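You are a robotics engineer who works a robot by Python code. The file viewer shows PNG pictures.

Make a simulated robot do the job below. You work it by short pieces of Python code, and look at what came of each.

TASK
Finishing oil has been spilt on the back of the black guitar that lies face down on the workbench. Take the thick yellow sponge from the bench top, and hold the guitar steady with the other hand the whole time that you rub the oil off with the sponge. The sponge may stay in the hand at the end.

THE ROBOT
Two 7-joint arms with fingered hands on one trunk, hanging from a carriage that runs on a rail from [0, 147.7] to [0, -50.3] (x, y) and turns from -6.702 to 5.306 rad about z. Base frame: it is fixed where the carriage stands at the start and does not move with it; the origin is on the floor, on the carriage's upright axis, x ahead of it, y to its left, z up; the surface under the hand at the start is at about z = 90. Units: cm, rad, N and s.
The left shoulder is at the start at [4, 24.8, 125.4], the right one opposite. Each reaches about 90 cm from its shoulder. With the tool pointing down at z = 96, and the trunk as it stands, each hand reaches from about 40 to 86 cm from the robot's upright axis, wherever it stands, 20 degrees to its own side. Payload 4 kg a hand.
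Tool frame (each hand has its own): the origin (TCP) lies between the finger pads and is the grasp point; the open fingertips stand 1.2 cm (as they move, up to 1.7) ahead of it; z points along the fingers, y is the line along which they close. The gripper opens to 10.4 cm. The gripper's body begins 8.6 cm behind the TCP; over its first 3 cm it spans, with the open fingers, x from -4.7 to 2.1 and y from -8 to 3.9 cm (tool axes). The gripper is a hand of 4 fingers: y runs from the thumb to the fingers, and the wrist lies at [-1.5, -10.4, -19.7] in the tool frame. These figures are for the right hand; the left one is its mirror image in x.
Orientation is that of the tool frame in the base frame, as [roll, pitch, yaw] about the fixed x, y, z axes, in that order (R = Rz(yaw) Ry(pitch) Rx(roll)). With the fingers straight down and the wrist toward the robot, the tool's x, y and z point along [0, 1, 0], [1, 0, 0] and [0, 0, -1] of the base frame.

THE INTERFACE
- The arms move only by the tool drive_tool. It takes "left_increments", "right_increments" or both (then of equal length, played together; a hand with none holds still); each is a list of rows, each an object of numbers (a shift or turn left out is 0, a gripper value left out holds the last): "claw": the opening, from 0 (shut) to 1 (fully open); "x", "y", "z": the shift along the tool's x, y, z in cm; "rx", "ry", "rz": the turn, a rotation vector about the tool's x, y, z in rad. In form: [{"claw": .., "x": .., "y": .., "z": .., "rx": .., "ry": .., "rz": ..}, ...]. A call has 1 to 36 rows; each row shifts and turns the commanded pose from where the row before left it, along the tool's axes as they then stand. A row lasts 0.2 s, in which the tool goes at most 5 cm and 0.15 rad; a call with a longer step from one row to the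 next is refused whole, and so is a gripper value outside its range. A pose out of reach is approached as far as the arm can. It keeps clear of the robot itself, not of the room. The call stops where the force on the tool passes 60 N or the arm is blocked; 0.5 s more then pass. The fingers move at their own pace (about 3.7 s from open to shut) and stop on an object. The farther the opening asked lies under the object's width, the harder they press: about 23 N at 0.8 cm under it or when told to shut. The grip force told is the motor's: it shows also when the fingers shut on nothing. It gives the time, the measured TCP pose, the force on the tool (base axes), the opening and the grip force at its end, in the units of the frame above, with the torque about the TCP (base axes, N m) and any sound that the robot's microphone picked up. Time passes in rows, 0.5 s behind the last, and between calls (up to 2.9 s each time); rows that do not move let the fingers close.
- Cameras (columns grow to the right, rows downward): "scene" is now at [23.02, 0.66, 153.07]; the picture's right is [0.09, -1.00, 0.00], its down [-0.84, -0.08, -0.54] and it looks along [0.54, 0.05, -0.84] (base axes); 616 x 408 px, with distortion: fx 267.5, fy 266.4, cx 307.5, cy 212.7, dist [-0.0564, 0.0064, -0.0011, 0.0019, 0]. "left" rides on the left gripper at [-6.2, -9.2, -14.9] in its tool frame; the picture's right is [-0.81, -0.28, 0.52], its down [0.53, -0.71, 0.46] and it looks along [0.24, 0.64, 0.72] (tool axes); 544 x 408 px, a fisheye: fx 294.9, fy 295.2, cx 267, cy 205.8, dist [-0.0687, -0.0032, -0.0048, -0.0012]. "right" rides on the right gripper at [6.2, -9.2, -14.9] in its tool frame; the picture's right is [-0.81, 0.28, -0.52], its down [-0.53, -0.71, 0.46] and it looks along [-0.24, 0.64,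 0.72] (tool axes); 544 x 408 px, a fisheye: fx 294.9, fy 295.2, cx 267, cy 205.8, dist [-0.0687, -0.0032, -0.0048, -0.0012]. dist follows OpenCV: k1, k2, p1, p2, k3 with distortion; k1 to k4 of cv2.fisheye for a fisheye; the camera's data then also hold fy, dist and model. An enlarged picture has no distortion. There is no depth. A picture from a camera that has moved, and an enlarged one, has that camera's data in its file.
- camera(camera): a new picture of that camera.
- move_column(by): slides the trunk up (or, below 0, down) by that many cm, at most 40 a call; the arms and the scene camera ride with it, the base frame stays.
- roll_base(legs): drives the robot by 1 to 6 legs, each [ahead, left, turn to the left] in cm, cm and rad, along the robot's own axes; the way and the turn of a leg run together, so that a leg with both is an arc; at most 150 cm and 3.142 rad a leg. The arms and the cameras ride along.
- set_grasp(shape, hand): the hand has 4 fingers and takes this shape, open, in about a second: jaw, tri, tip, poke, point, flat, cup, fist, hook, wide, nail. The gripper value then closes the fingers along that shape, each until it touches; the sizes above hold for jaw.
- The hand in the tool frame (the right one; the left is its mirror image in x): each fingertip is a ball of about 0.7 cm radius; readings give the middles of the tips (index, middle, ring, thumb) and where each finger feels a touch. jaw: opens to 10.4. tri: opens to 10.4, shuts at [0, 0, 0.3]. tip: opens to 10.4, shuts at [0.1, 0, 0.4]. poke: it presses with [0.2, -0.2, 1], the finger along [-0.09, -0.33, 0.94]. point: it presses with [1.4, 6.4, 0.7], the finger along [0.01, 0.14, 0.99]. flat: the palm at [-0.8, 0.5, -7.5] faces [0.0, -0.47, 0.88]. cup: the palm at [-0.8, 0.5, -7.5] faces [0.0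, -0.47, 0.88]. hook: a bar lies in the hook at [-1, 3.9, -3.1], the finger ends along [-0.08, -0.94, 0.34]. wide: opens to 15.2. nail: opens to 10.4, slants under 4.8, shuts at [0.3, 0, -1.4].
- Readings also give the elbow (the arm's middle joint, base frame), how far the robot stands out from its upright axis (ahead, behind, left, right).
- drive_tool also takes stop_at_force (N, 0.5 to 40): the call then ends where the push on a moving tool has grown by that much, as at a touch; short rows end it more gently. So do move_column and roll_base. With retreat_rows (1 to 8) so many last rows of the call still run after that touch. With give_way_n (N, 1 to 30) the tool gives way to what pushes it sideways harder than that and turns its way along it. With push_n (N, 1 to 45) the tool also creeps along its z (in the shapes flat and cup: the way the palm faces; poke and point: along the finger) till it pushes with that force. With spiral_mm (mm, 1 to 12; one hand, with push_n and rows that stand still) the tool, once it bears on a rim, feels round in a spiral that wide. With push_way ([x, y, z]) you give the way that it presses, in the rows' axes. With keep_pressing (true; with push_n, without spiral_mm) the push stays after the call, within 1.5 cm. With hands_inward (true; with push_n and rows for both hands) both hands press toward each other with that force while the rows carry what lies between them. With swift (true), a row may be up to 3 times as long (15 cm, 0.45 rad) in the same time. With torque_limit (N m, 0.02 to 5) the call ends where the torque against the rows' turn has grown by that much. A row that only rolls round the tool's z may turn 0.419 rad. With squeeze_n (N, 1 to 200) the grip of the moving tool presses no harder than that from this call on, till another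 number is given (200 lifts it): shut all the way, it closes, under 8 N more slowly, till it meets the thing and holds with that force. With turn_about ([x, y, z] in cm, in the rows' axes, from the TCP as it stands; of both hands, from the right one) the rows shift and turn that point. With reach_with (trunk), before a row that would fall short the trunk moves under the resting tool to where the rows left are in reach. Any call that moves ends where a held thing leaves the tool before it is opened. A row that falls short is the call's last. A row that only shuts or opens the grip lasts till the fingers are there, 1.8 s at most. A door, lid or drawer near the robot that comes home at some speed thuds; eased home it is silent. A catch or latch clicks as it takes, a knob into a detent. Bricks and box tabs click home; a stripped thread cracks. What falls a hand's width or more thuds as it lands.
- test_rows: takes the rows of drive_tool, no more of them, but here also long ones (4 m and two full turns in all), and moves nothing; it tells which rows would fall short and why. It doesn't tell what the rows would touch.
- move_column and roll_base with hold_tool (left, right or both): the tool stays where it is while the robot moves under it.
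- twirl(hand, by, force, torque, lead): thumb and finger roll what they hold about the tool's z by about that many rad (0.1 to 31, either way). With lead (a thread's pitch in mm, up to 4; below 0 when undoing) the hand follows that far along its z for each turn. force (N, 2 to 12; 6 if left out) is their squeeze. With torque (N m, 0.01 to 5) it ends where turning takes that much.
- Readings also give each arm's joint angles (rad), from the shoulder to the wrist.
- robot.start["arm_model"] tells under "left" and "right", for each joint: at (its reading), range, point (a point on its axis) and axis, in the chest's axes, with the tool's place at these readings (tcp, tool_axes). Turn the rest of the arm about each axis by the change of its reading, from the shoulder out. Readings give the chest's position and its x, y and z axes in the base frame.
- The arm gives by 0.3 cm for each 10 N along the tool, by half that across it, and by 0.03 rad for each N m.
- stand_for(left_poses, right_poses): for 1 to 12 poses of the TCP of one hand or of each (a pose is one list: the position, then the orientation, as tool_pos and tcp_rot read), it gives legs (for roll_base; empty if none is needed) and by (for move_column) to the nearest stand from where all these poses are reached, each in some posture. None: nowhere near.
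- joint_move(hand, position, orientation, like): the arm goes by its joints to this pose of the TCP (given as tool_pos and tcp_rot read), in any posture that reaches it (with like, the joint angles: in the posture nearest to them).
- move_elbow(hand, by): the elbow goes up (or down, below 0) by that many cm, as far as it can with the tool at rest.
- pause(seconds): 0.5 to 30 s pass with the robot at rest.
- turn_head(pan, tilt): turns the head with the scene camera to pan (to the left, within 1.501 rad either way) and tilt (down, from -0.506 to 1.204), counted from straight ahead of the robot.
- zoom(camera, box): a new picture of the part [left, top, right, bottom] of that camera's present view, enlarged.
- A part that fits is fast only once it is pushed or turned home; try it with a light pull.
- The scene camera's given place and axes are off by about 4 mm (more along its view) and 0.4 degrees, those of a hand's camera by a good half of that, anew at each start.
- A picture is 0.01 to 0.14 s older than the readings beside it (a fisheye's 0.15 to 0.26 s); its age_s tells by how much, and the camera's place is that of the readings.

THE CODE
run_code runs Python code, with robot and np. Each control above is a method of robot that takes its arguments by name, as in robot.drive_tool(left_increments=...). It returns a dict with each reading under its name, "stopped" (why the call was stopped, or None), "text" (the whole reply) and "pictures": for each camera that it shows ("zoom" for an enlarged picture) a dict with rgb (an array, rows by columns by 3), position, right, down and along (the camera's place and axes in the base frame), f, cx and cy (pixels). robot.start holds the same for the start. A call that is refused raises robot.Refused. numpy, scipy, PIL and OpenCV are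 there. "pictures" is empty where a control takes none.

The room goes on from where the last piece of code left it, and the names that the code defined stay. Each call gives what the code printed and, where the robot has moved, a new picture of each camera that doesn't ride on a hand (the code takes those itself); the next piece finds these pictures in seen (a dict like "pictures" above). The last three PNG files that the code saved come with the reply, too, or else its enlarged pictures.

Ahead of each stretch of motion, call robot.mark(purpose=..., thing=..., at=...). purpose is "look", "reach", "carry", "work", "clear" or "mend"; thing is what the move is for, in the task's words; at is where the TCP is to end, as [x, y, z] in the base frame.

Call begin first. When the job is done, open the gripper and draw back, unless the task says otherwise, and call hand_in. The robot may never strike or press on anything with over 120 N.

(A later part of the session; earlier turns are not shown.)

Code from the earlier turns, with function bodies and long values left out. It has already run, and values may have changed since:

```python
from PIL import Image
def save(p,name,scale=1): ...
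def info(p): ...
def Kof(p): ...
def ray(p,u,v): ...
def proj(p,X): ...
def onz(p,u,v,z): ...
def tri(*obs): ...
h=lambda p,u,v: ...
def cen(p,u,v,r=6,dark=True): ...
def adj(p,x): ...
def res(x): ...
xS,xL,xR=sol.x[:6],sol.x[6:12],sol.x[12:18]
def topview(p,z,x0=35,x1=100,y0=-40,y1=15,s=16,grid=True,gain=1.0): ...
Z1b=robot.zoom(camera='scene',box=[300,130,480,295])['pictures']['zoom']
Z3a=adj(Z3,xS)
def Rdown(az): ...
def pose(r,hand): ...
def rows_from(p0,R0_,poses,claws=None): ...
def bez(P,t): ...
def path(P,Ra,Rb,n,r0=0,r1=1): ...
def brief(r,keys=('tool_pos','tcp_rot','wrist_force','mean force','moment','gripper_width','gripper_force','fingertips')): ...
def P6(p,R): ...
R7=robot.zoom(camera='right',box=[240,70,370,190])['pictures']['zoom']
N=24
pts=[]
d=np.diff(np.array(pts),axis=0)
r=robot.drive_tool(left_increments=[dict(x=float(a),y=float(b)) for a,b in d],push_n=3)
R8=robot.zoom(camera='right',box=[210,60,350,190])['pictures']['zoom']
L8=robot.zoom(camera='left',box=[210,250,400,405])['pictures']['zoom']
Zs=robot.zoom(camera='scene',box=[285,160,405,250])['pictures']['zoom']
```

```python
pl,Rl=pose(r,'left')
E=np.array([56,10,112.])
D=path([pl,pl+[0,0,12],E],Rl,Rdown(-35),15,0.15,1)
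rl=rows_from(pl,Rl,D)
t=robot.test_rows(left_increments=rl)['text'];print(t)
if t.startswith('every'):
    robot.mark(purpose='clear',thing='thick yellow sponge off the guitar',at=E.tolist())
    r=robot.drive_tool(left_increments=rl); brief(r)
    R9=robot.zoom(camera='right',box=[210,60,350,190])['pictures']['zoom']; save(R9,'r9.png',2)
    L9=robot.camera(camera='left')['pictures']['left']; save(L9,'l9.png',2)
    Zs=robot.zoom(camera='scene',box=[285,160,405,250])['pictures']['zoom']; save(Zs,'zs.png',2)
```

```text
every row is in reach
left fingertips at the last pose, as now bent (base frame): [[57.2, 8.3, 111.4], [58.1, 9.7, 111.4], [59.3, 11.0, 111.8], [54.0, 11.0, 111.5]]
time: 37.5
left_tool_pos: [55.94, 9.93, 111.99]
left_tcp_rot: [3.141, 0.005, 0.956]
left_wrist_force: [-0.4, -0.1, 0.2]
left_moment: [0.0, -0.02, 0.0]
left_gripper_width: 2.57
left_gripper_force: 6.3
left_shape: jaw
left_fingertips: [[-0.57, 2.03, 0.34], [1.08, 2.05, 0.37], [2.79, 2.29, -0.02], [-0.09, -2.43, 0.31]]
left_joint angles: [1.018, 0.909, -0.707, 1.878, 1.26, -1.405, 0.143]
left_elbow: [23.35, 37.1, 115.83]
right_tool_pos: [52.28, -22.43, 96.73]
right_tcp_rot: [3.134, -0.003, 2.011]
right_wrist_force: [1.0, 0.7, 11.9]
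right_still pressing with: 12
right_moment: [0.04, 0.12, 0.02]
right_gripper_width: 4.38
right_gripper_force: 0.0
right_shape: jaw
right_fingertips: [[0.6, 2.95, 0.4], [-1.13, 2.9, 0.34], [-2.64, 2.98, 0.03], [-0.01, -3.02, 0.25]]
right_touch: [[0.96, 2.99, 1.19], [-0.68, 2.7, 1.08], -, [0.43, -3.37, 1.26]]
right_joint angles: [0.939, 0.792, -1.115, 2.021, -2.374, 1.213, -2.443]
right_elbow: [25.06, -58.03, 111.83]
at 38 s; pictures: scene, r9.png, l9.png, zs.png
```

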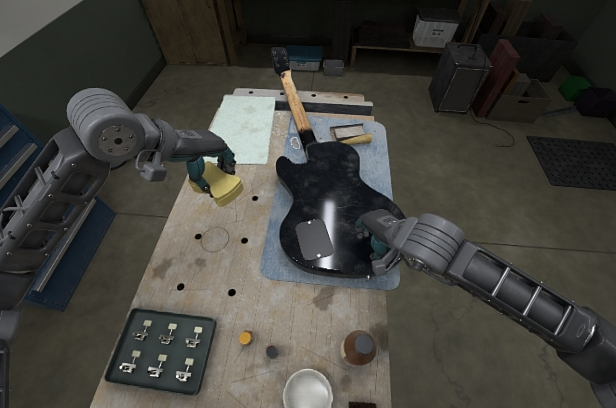

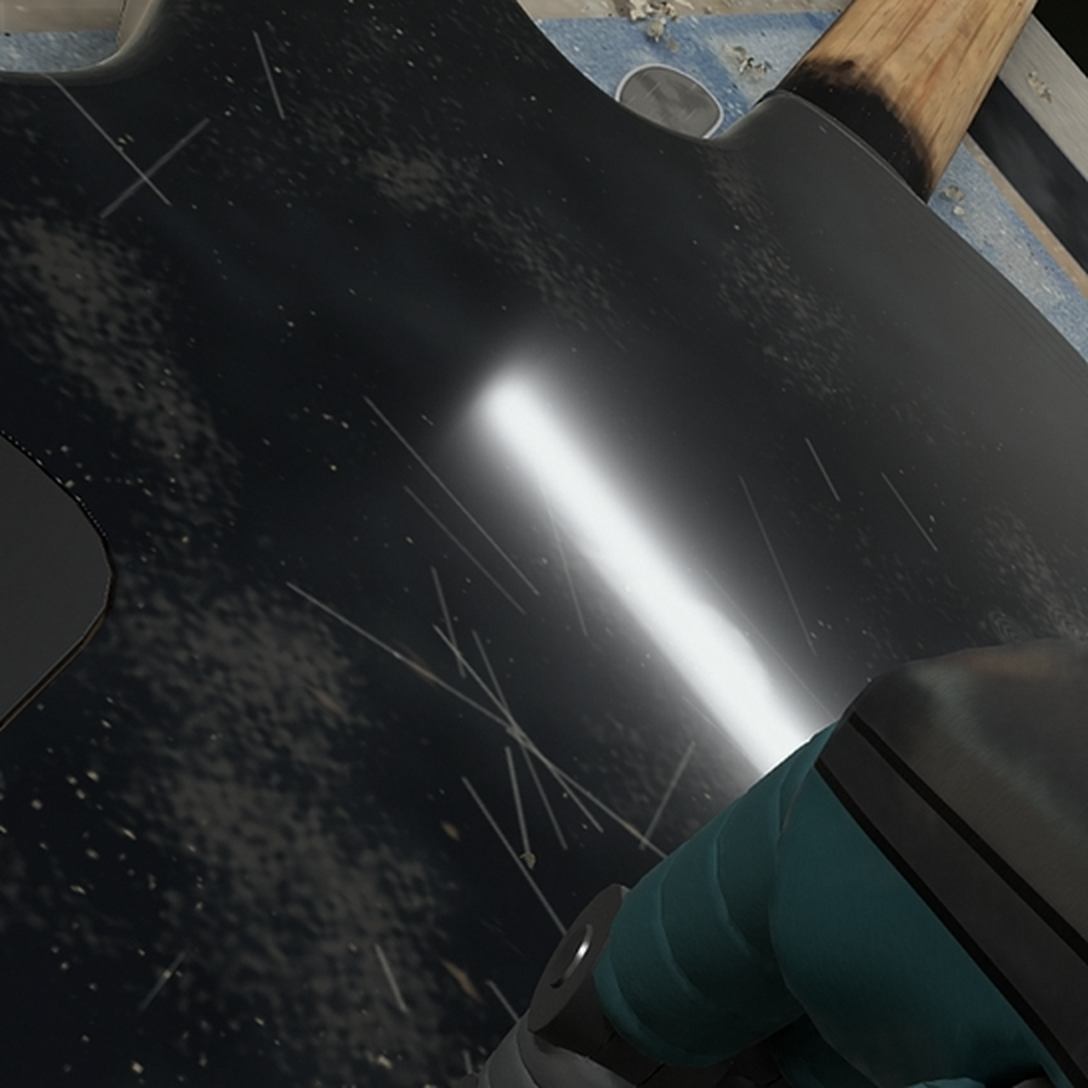

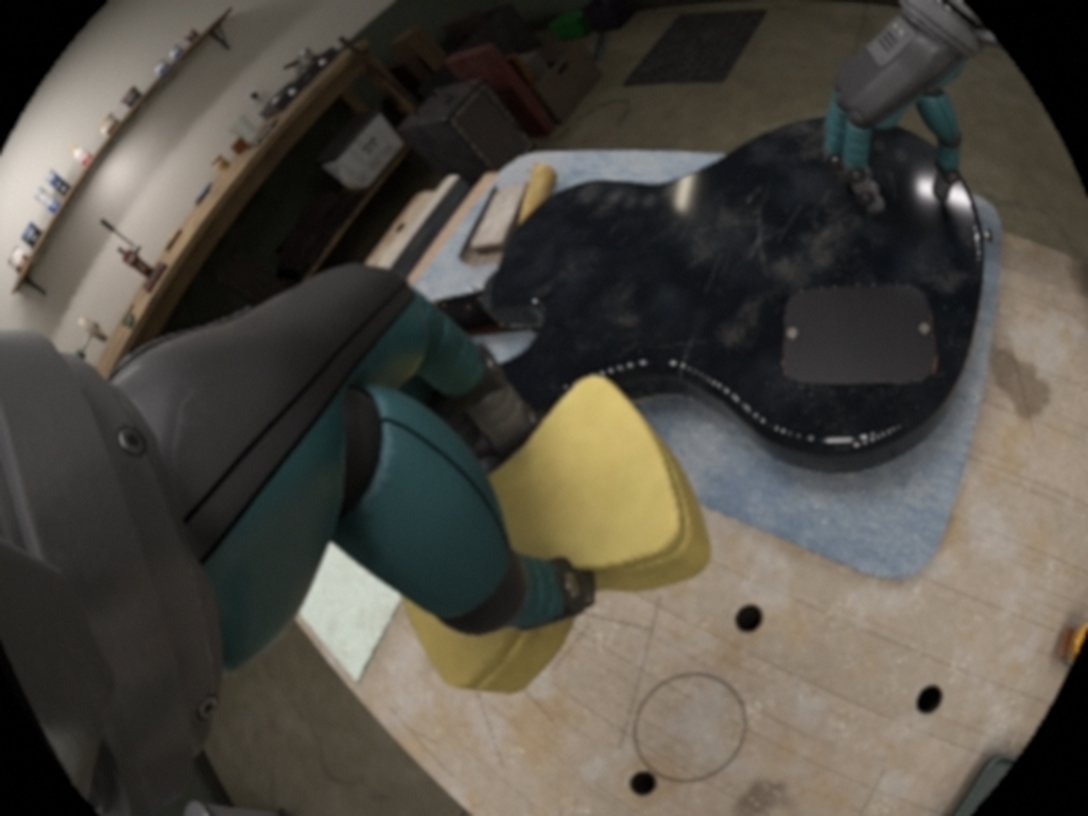

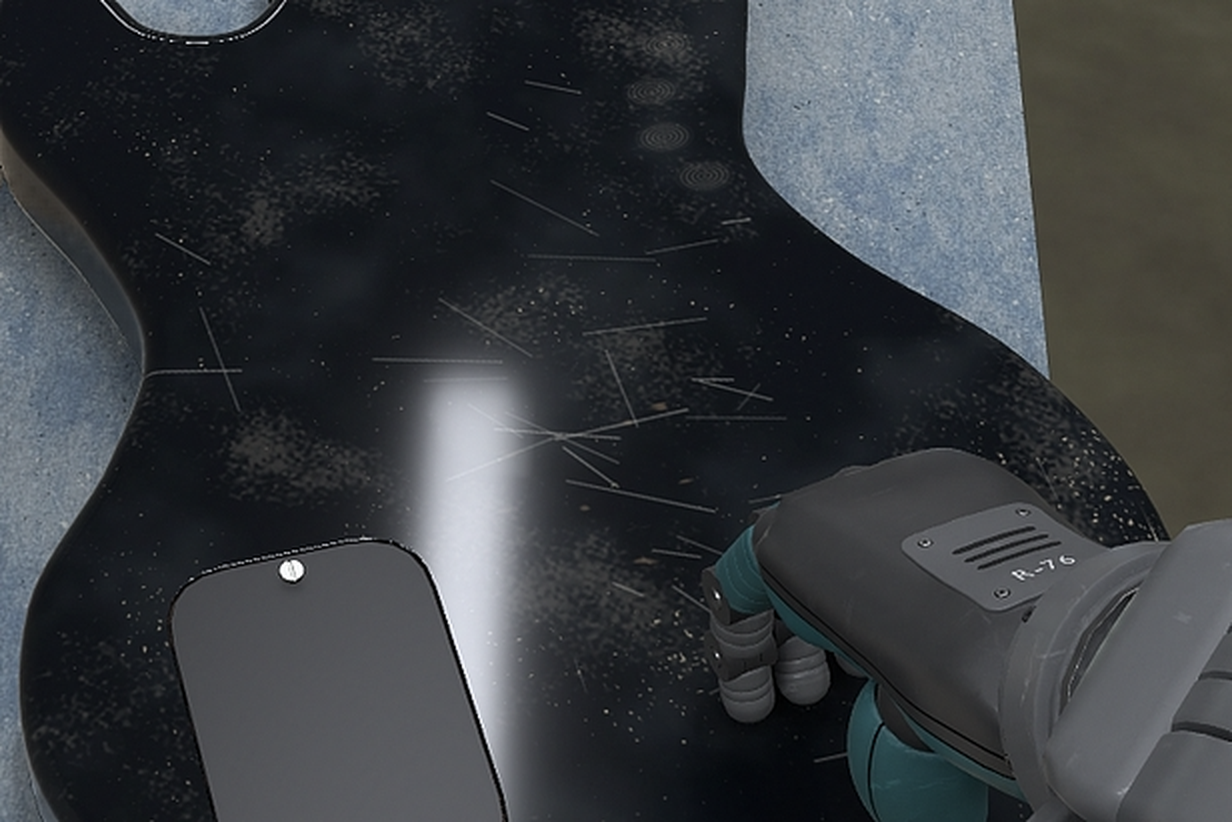

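```python
sp=onz(*h(adj(R9,xR),527,858),95.6);print(sp)
Sn=robot.camera(camera='scene')['pictures']['scene'];Rn=robot.camera(camera='right')['pictures']['right']
u,v=proj(adj(Rn,xR),sp)[0]
Za=robot.zoom(camera='right',box=[int(u-45),int(v-45),int(u+45),int(v+45)])['pictures']['zoom']; save(Za,'za.png',2)
u,v=proj(adj(Sn,xS),[64.5,-15.5,95.6])[0]
Zb=robot.zoom(camera='scene',box=[int(u-42),int(v-30),int(u+42),int(v+30)])['pictures']['zoom']
a=topview(Z3a,95.6,56,73,-24,-7,50,False,1.6);b=topview(adj(Zb,xS),95.6,56,73,-24,-7,50,False,1.6)
Image.fromarray(np.hstack([a,b])).save('cmp.png')
```

```text
[ 61.33994764 -17.08101629  95.6       ]
at 38 s; pictures: za.png, cmp.png
```

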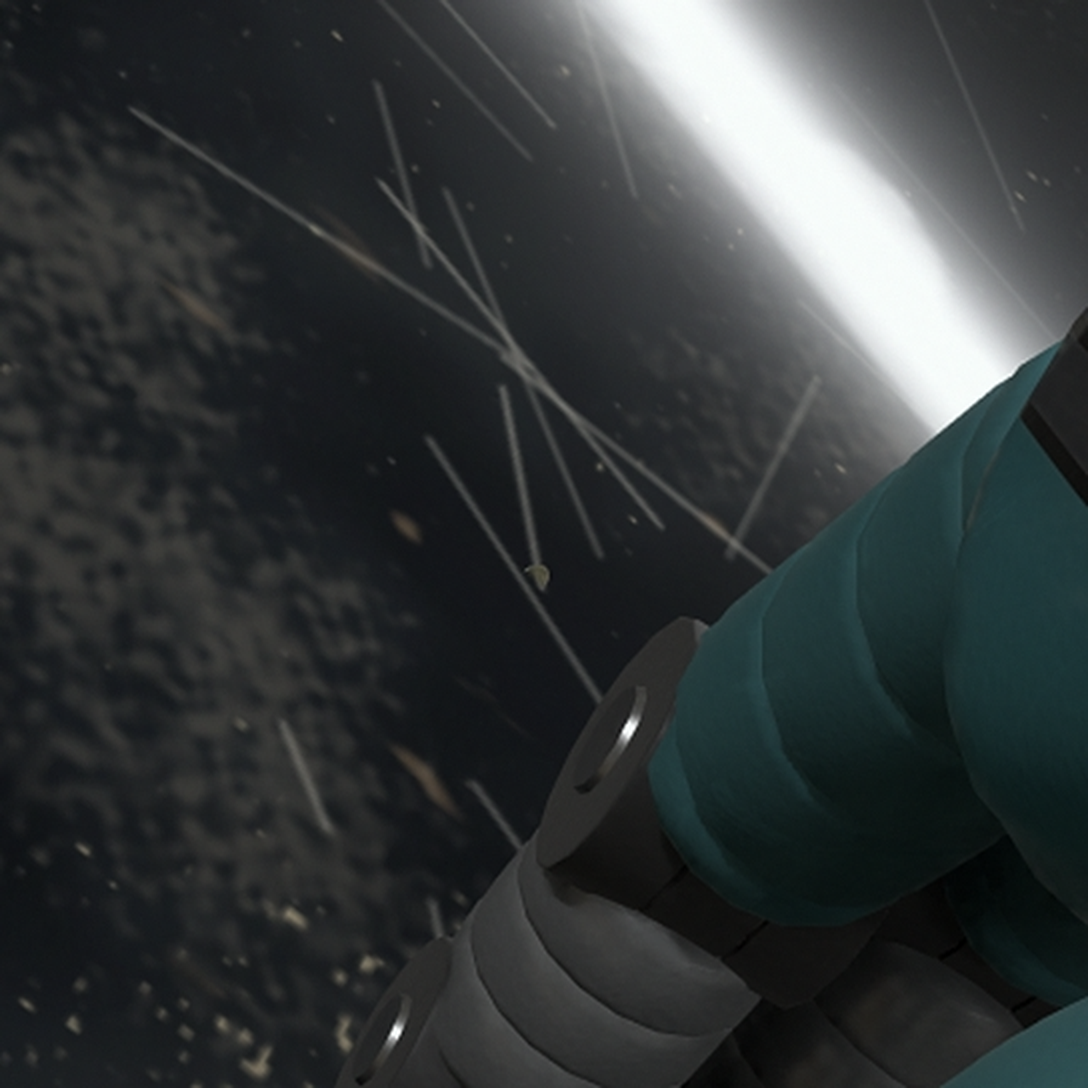

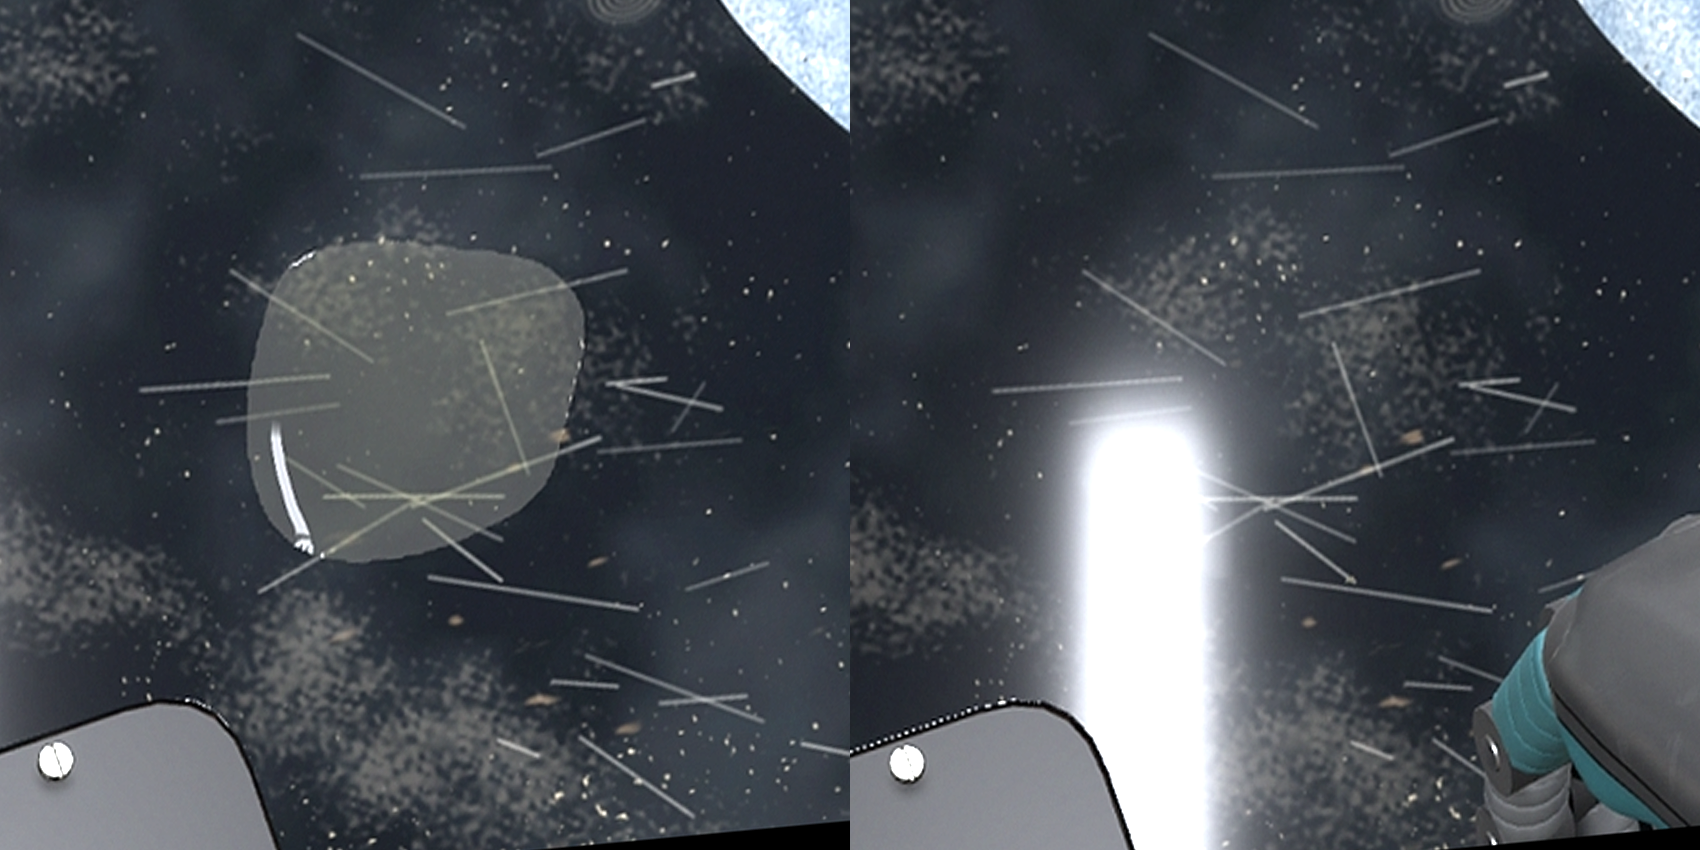

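```python
pr,Rr=pose(r,'right')
E2=np.array([50,-30,115.])
D=path([pr,pr+[0,0,11],E2],Rr,Rr,12)
rr=rows_from(pr,Rr,D,np.r_[0.42,0.42,np.linspace(0.47,1,10)])
robot.mark(purpose='clear',thing='guitar',at=E2.tolist())
r=robot.drive_tool(right_increments=rr); brief(r)
Zf=robot.zoom(camera='scene',box=[255,125,435,295])['pictures']['zoom']
a=topview(adj(Z1b,xS),95.6);b=topview(adj(Zf,xS),95.6)
Image.fromarray(np.hstack([a,b])).save('top.png')
Rf=robot.camera(camera='right')['pictures']['right']; save(Rf,'rf.png',2)
```

```text
time: 40.3
left_tool_pos: [55.89, 10.01, 111.89]
left_tcp_rot: [-3.14, 0.005, 0.956]
left_wrist_force: [-0.5, 0.1, 0.0]
left_moment: [-0.05, -0.02, -0.01]
left_gripper_width: 2.55
left_gripper_force: 7.5
left_shape: jaw
left_fingertips: [[-0.52, 1.98, 0.41], [1.31, 2.04, 0.43], [2.82, 2.32, -0.02], [-0.06, -2.36, 0.27]]
left_joint angles: [1.019, 0.908, -0.707, 1.876, 1.26, -1.407, 0.141]
left_elbow: [23.51, 36.99, 116.2]
right_tool_pos: [49.61, -29.91, 114.37]
right_tcp_rot: [3.138, 0.004, 2.012]
right_wrist_force: [0.5, -0.9, -0.6]
right_moment: [0.0, -0.06, -0.02]
right_gripper_width: 9.86
right_gripper_force: 0.0
right_shape: jaw
right_fingertips: [[0.61, 5.83, 0.32], [-1.04, 5.94, 0.4], [-2.74, 6.0, 0.0], [0.0, -5.91, 0.15]]
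right_joint angles: [1.18, 0.986, -0.873, 2.145, -1.934, 1.457, -2.557]
right_elbow: [23.11, -62.73, 119.73]
at 40 s; pictures: scene, top.png, rf.png
```

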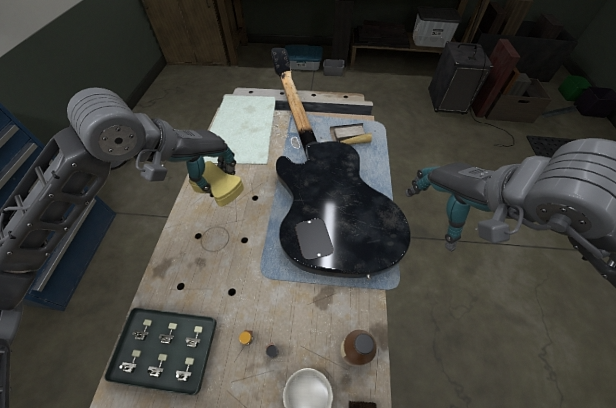

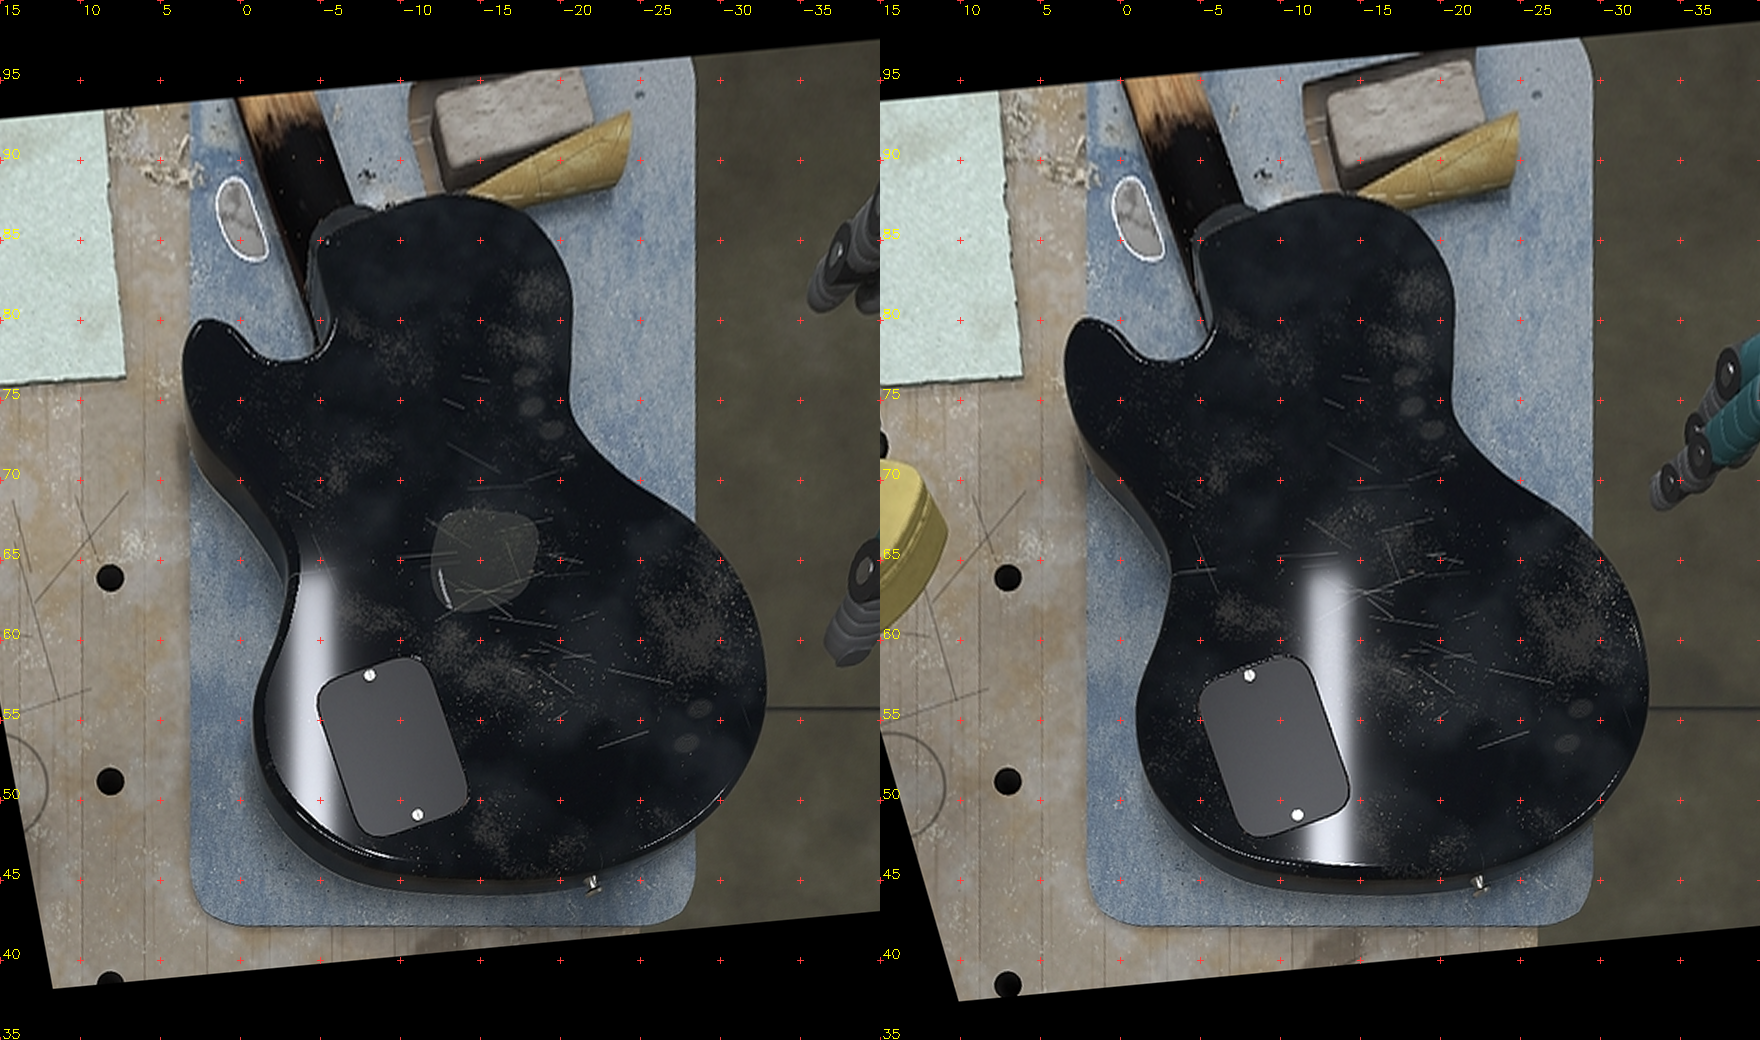

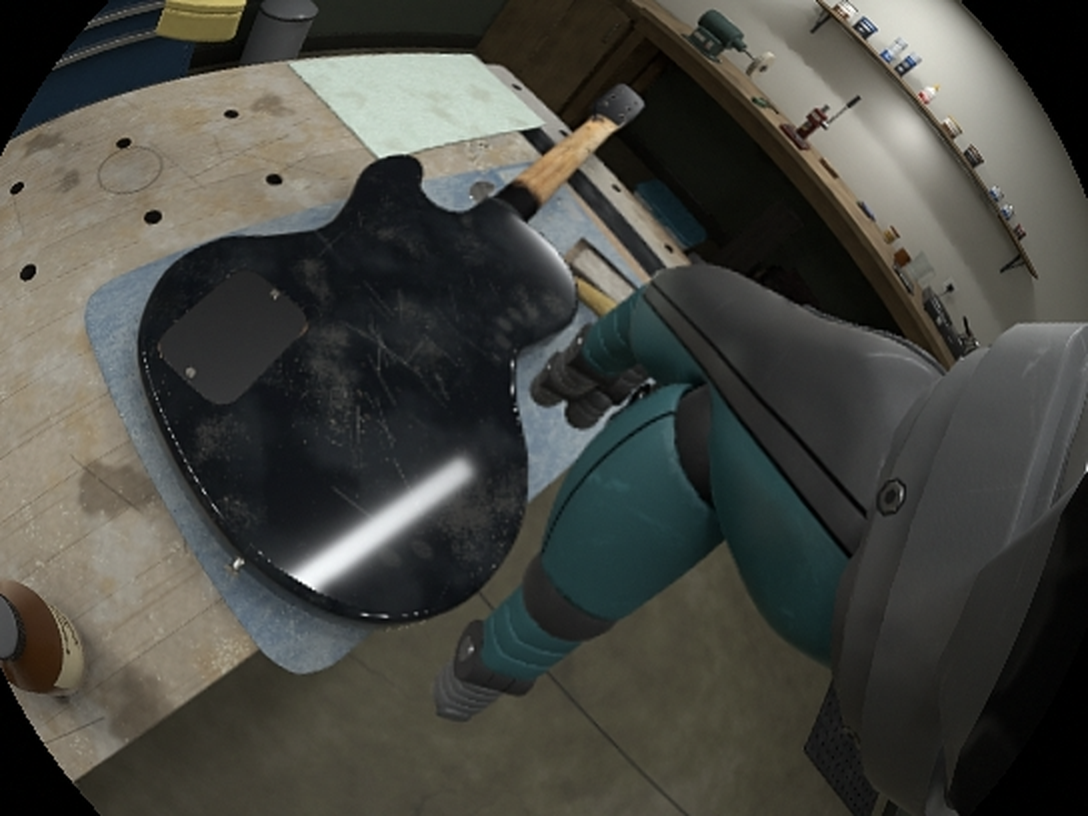

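Request:
hand_in()

```text
Handed in.
```

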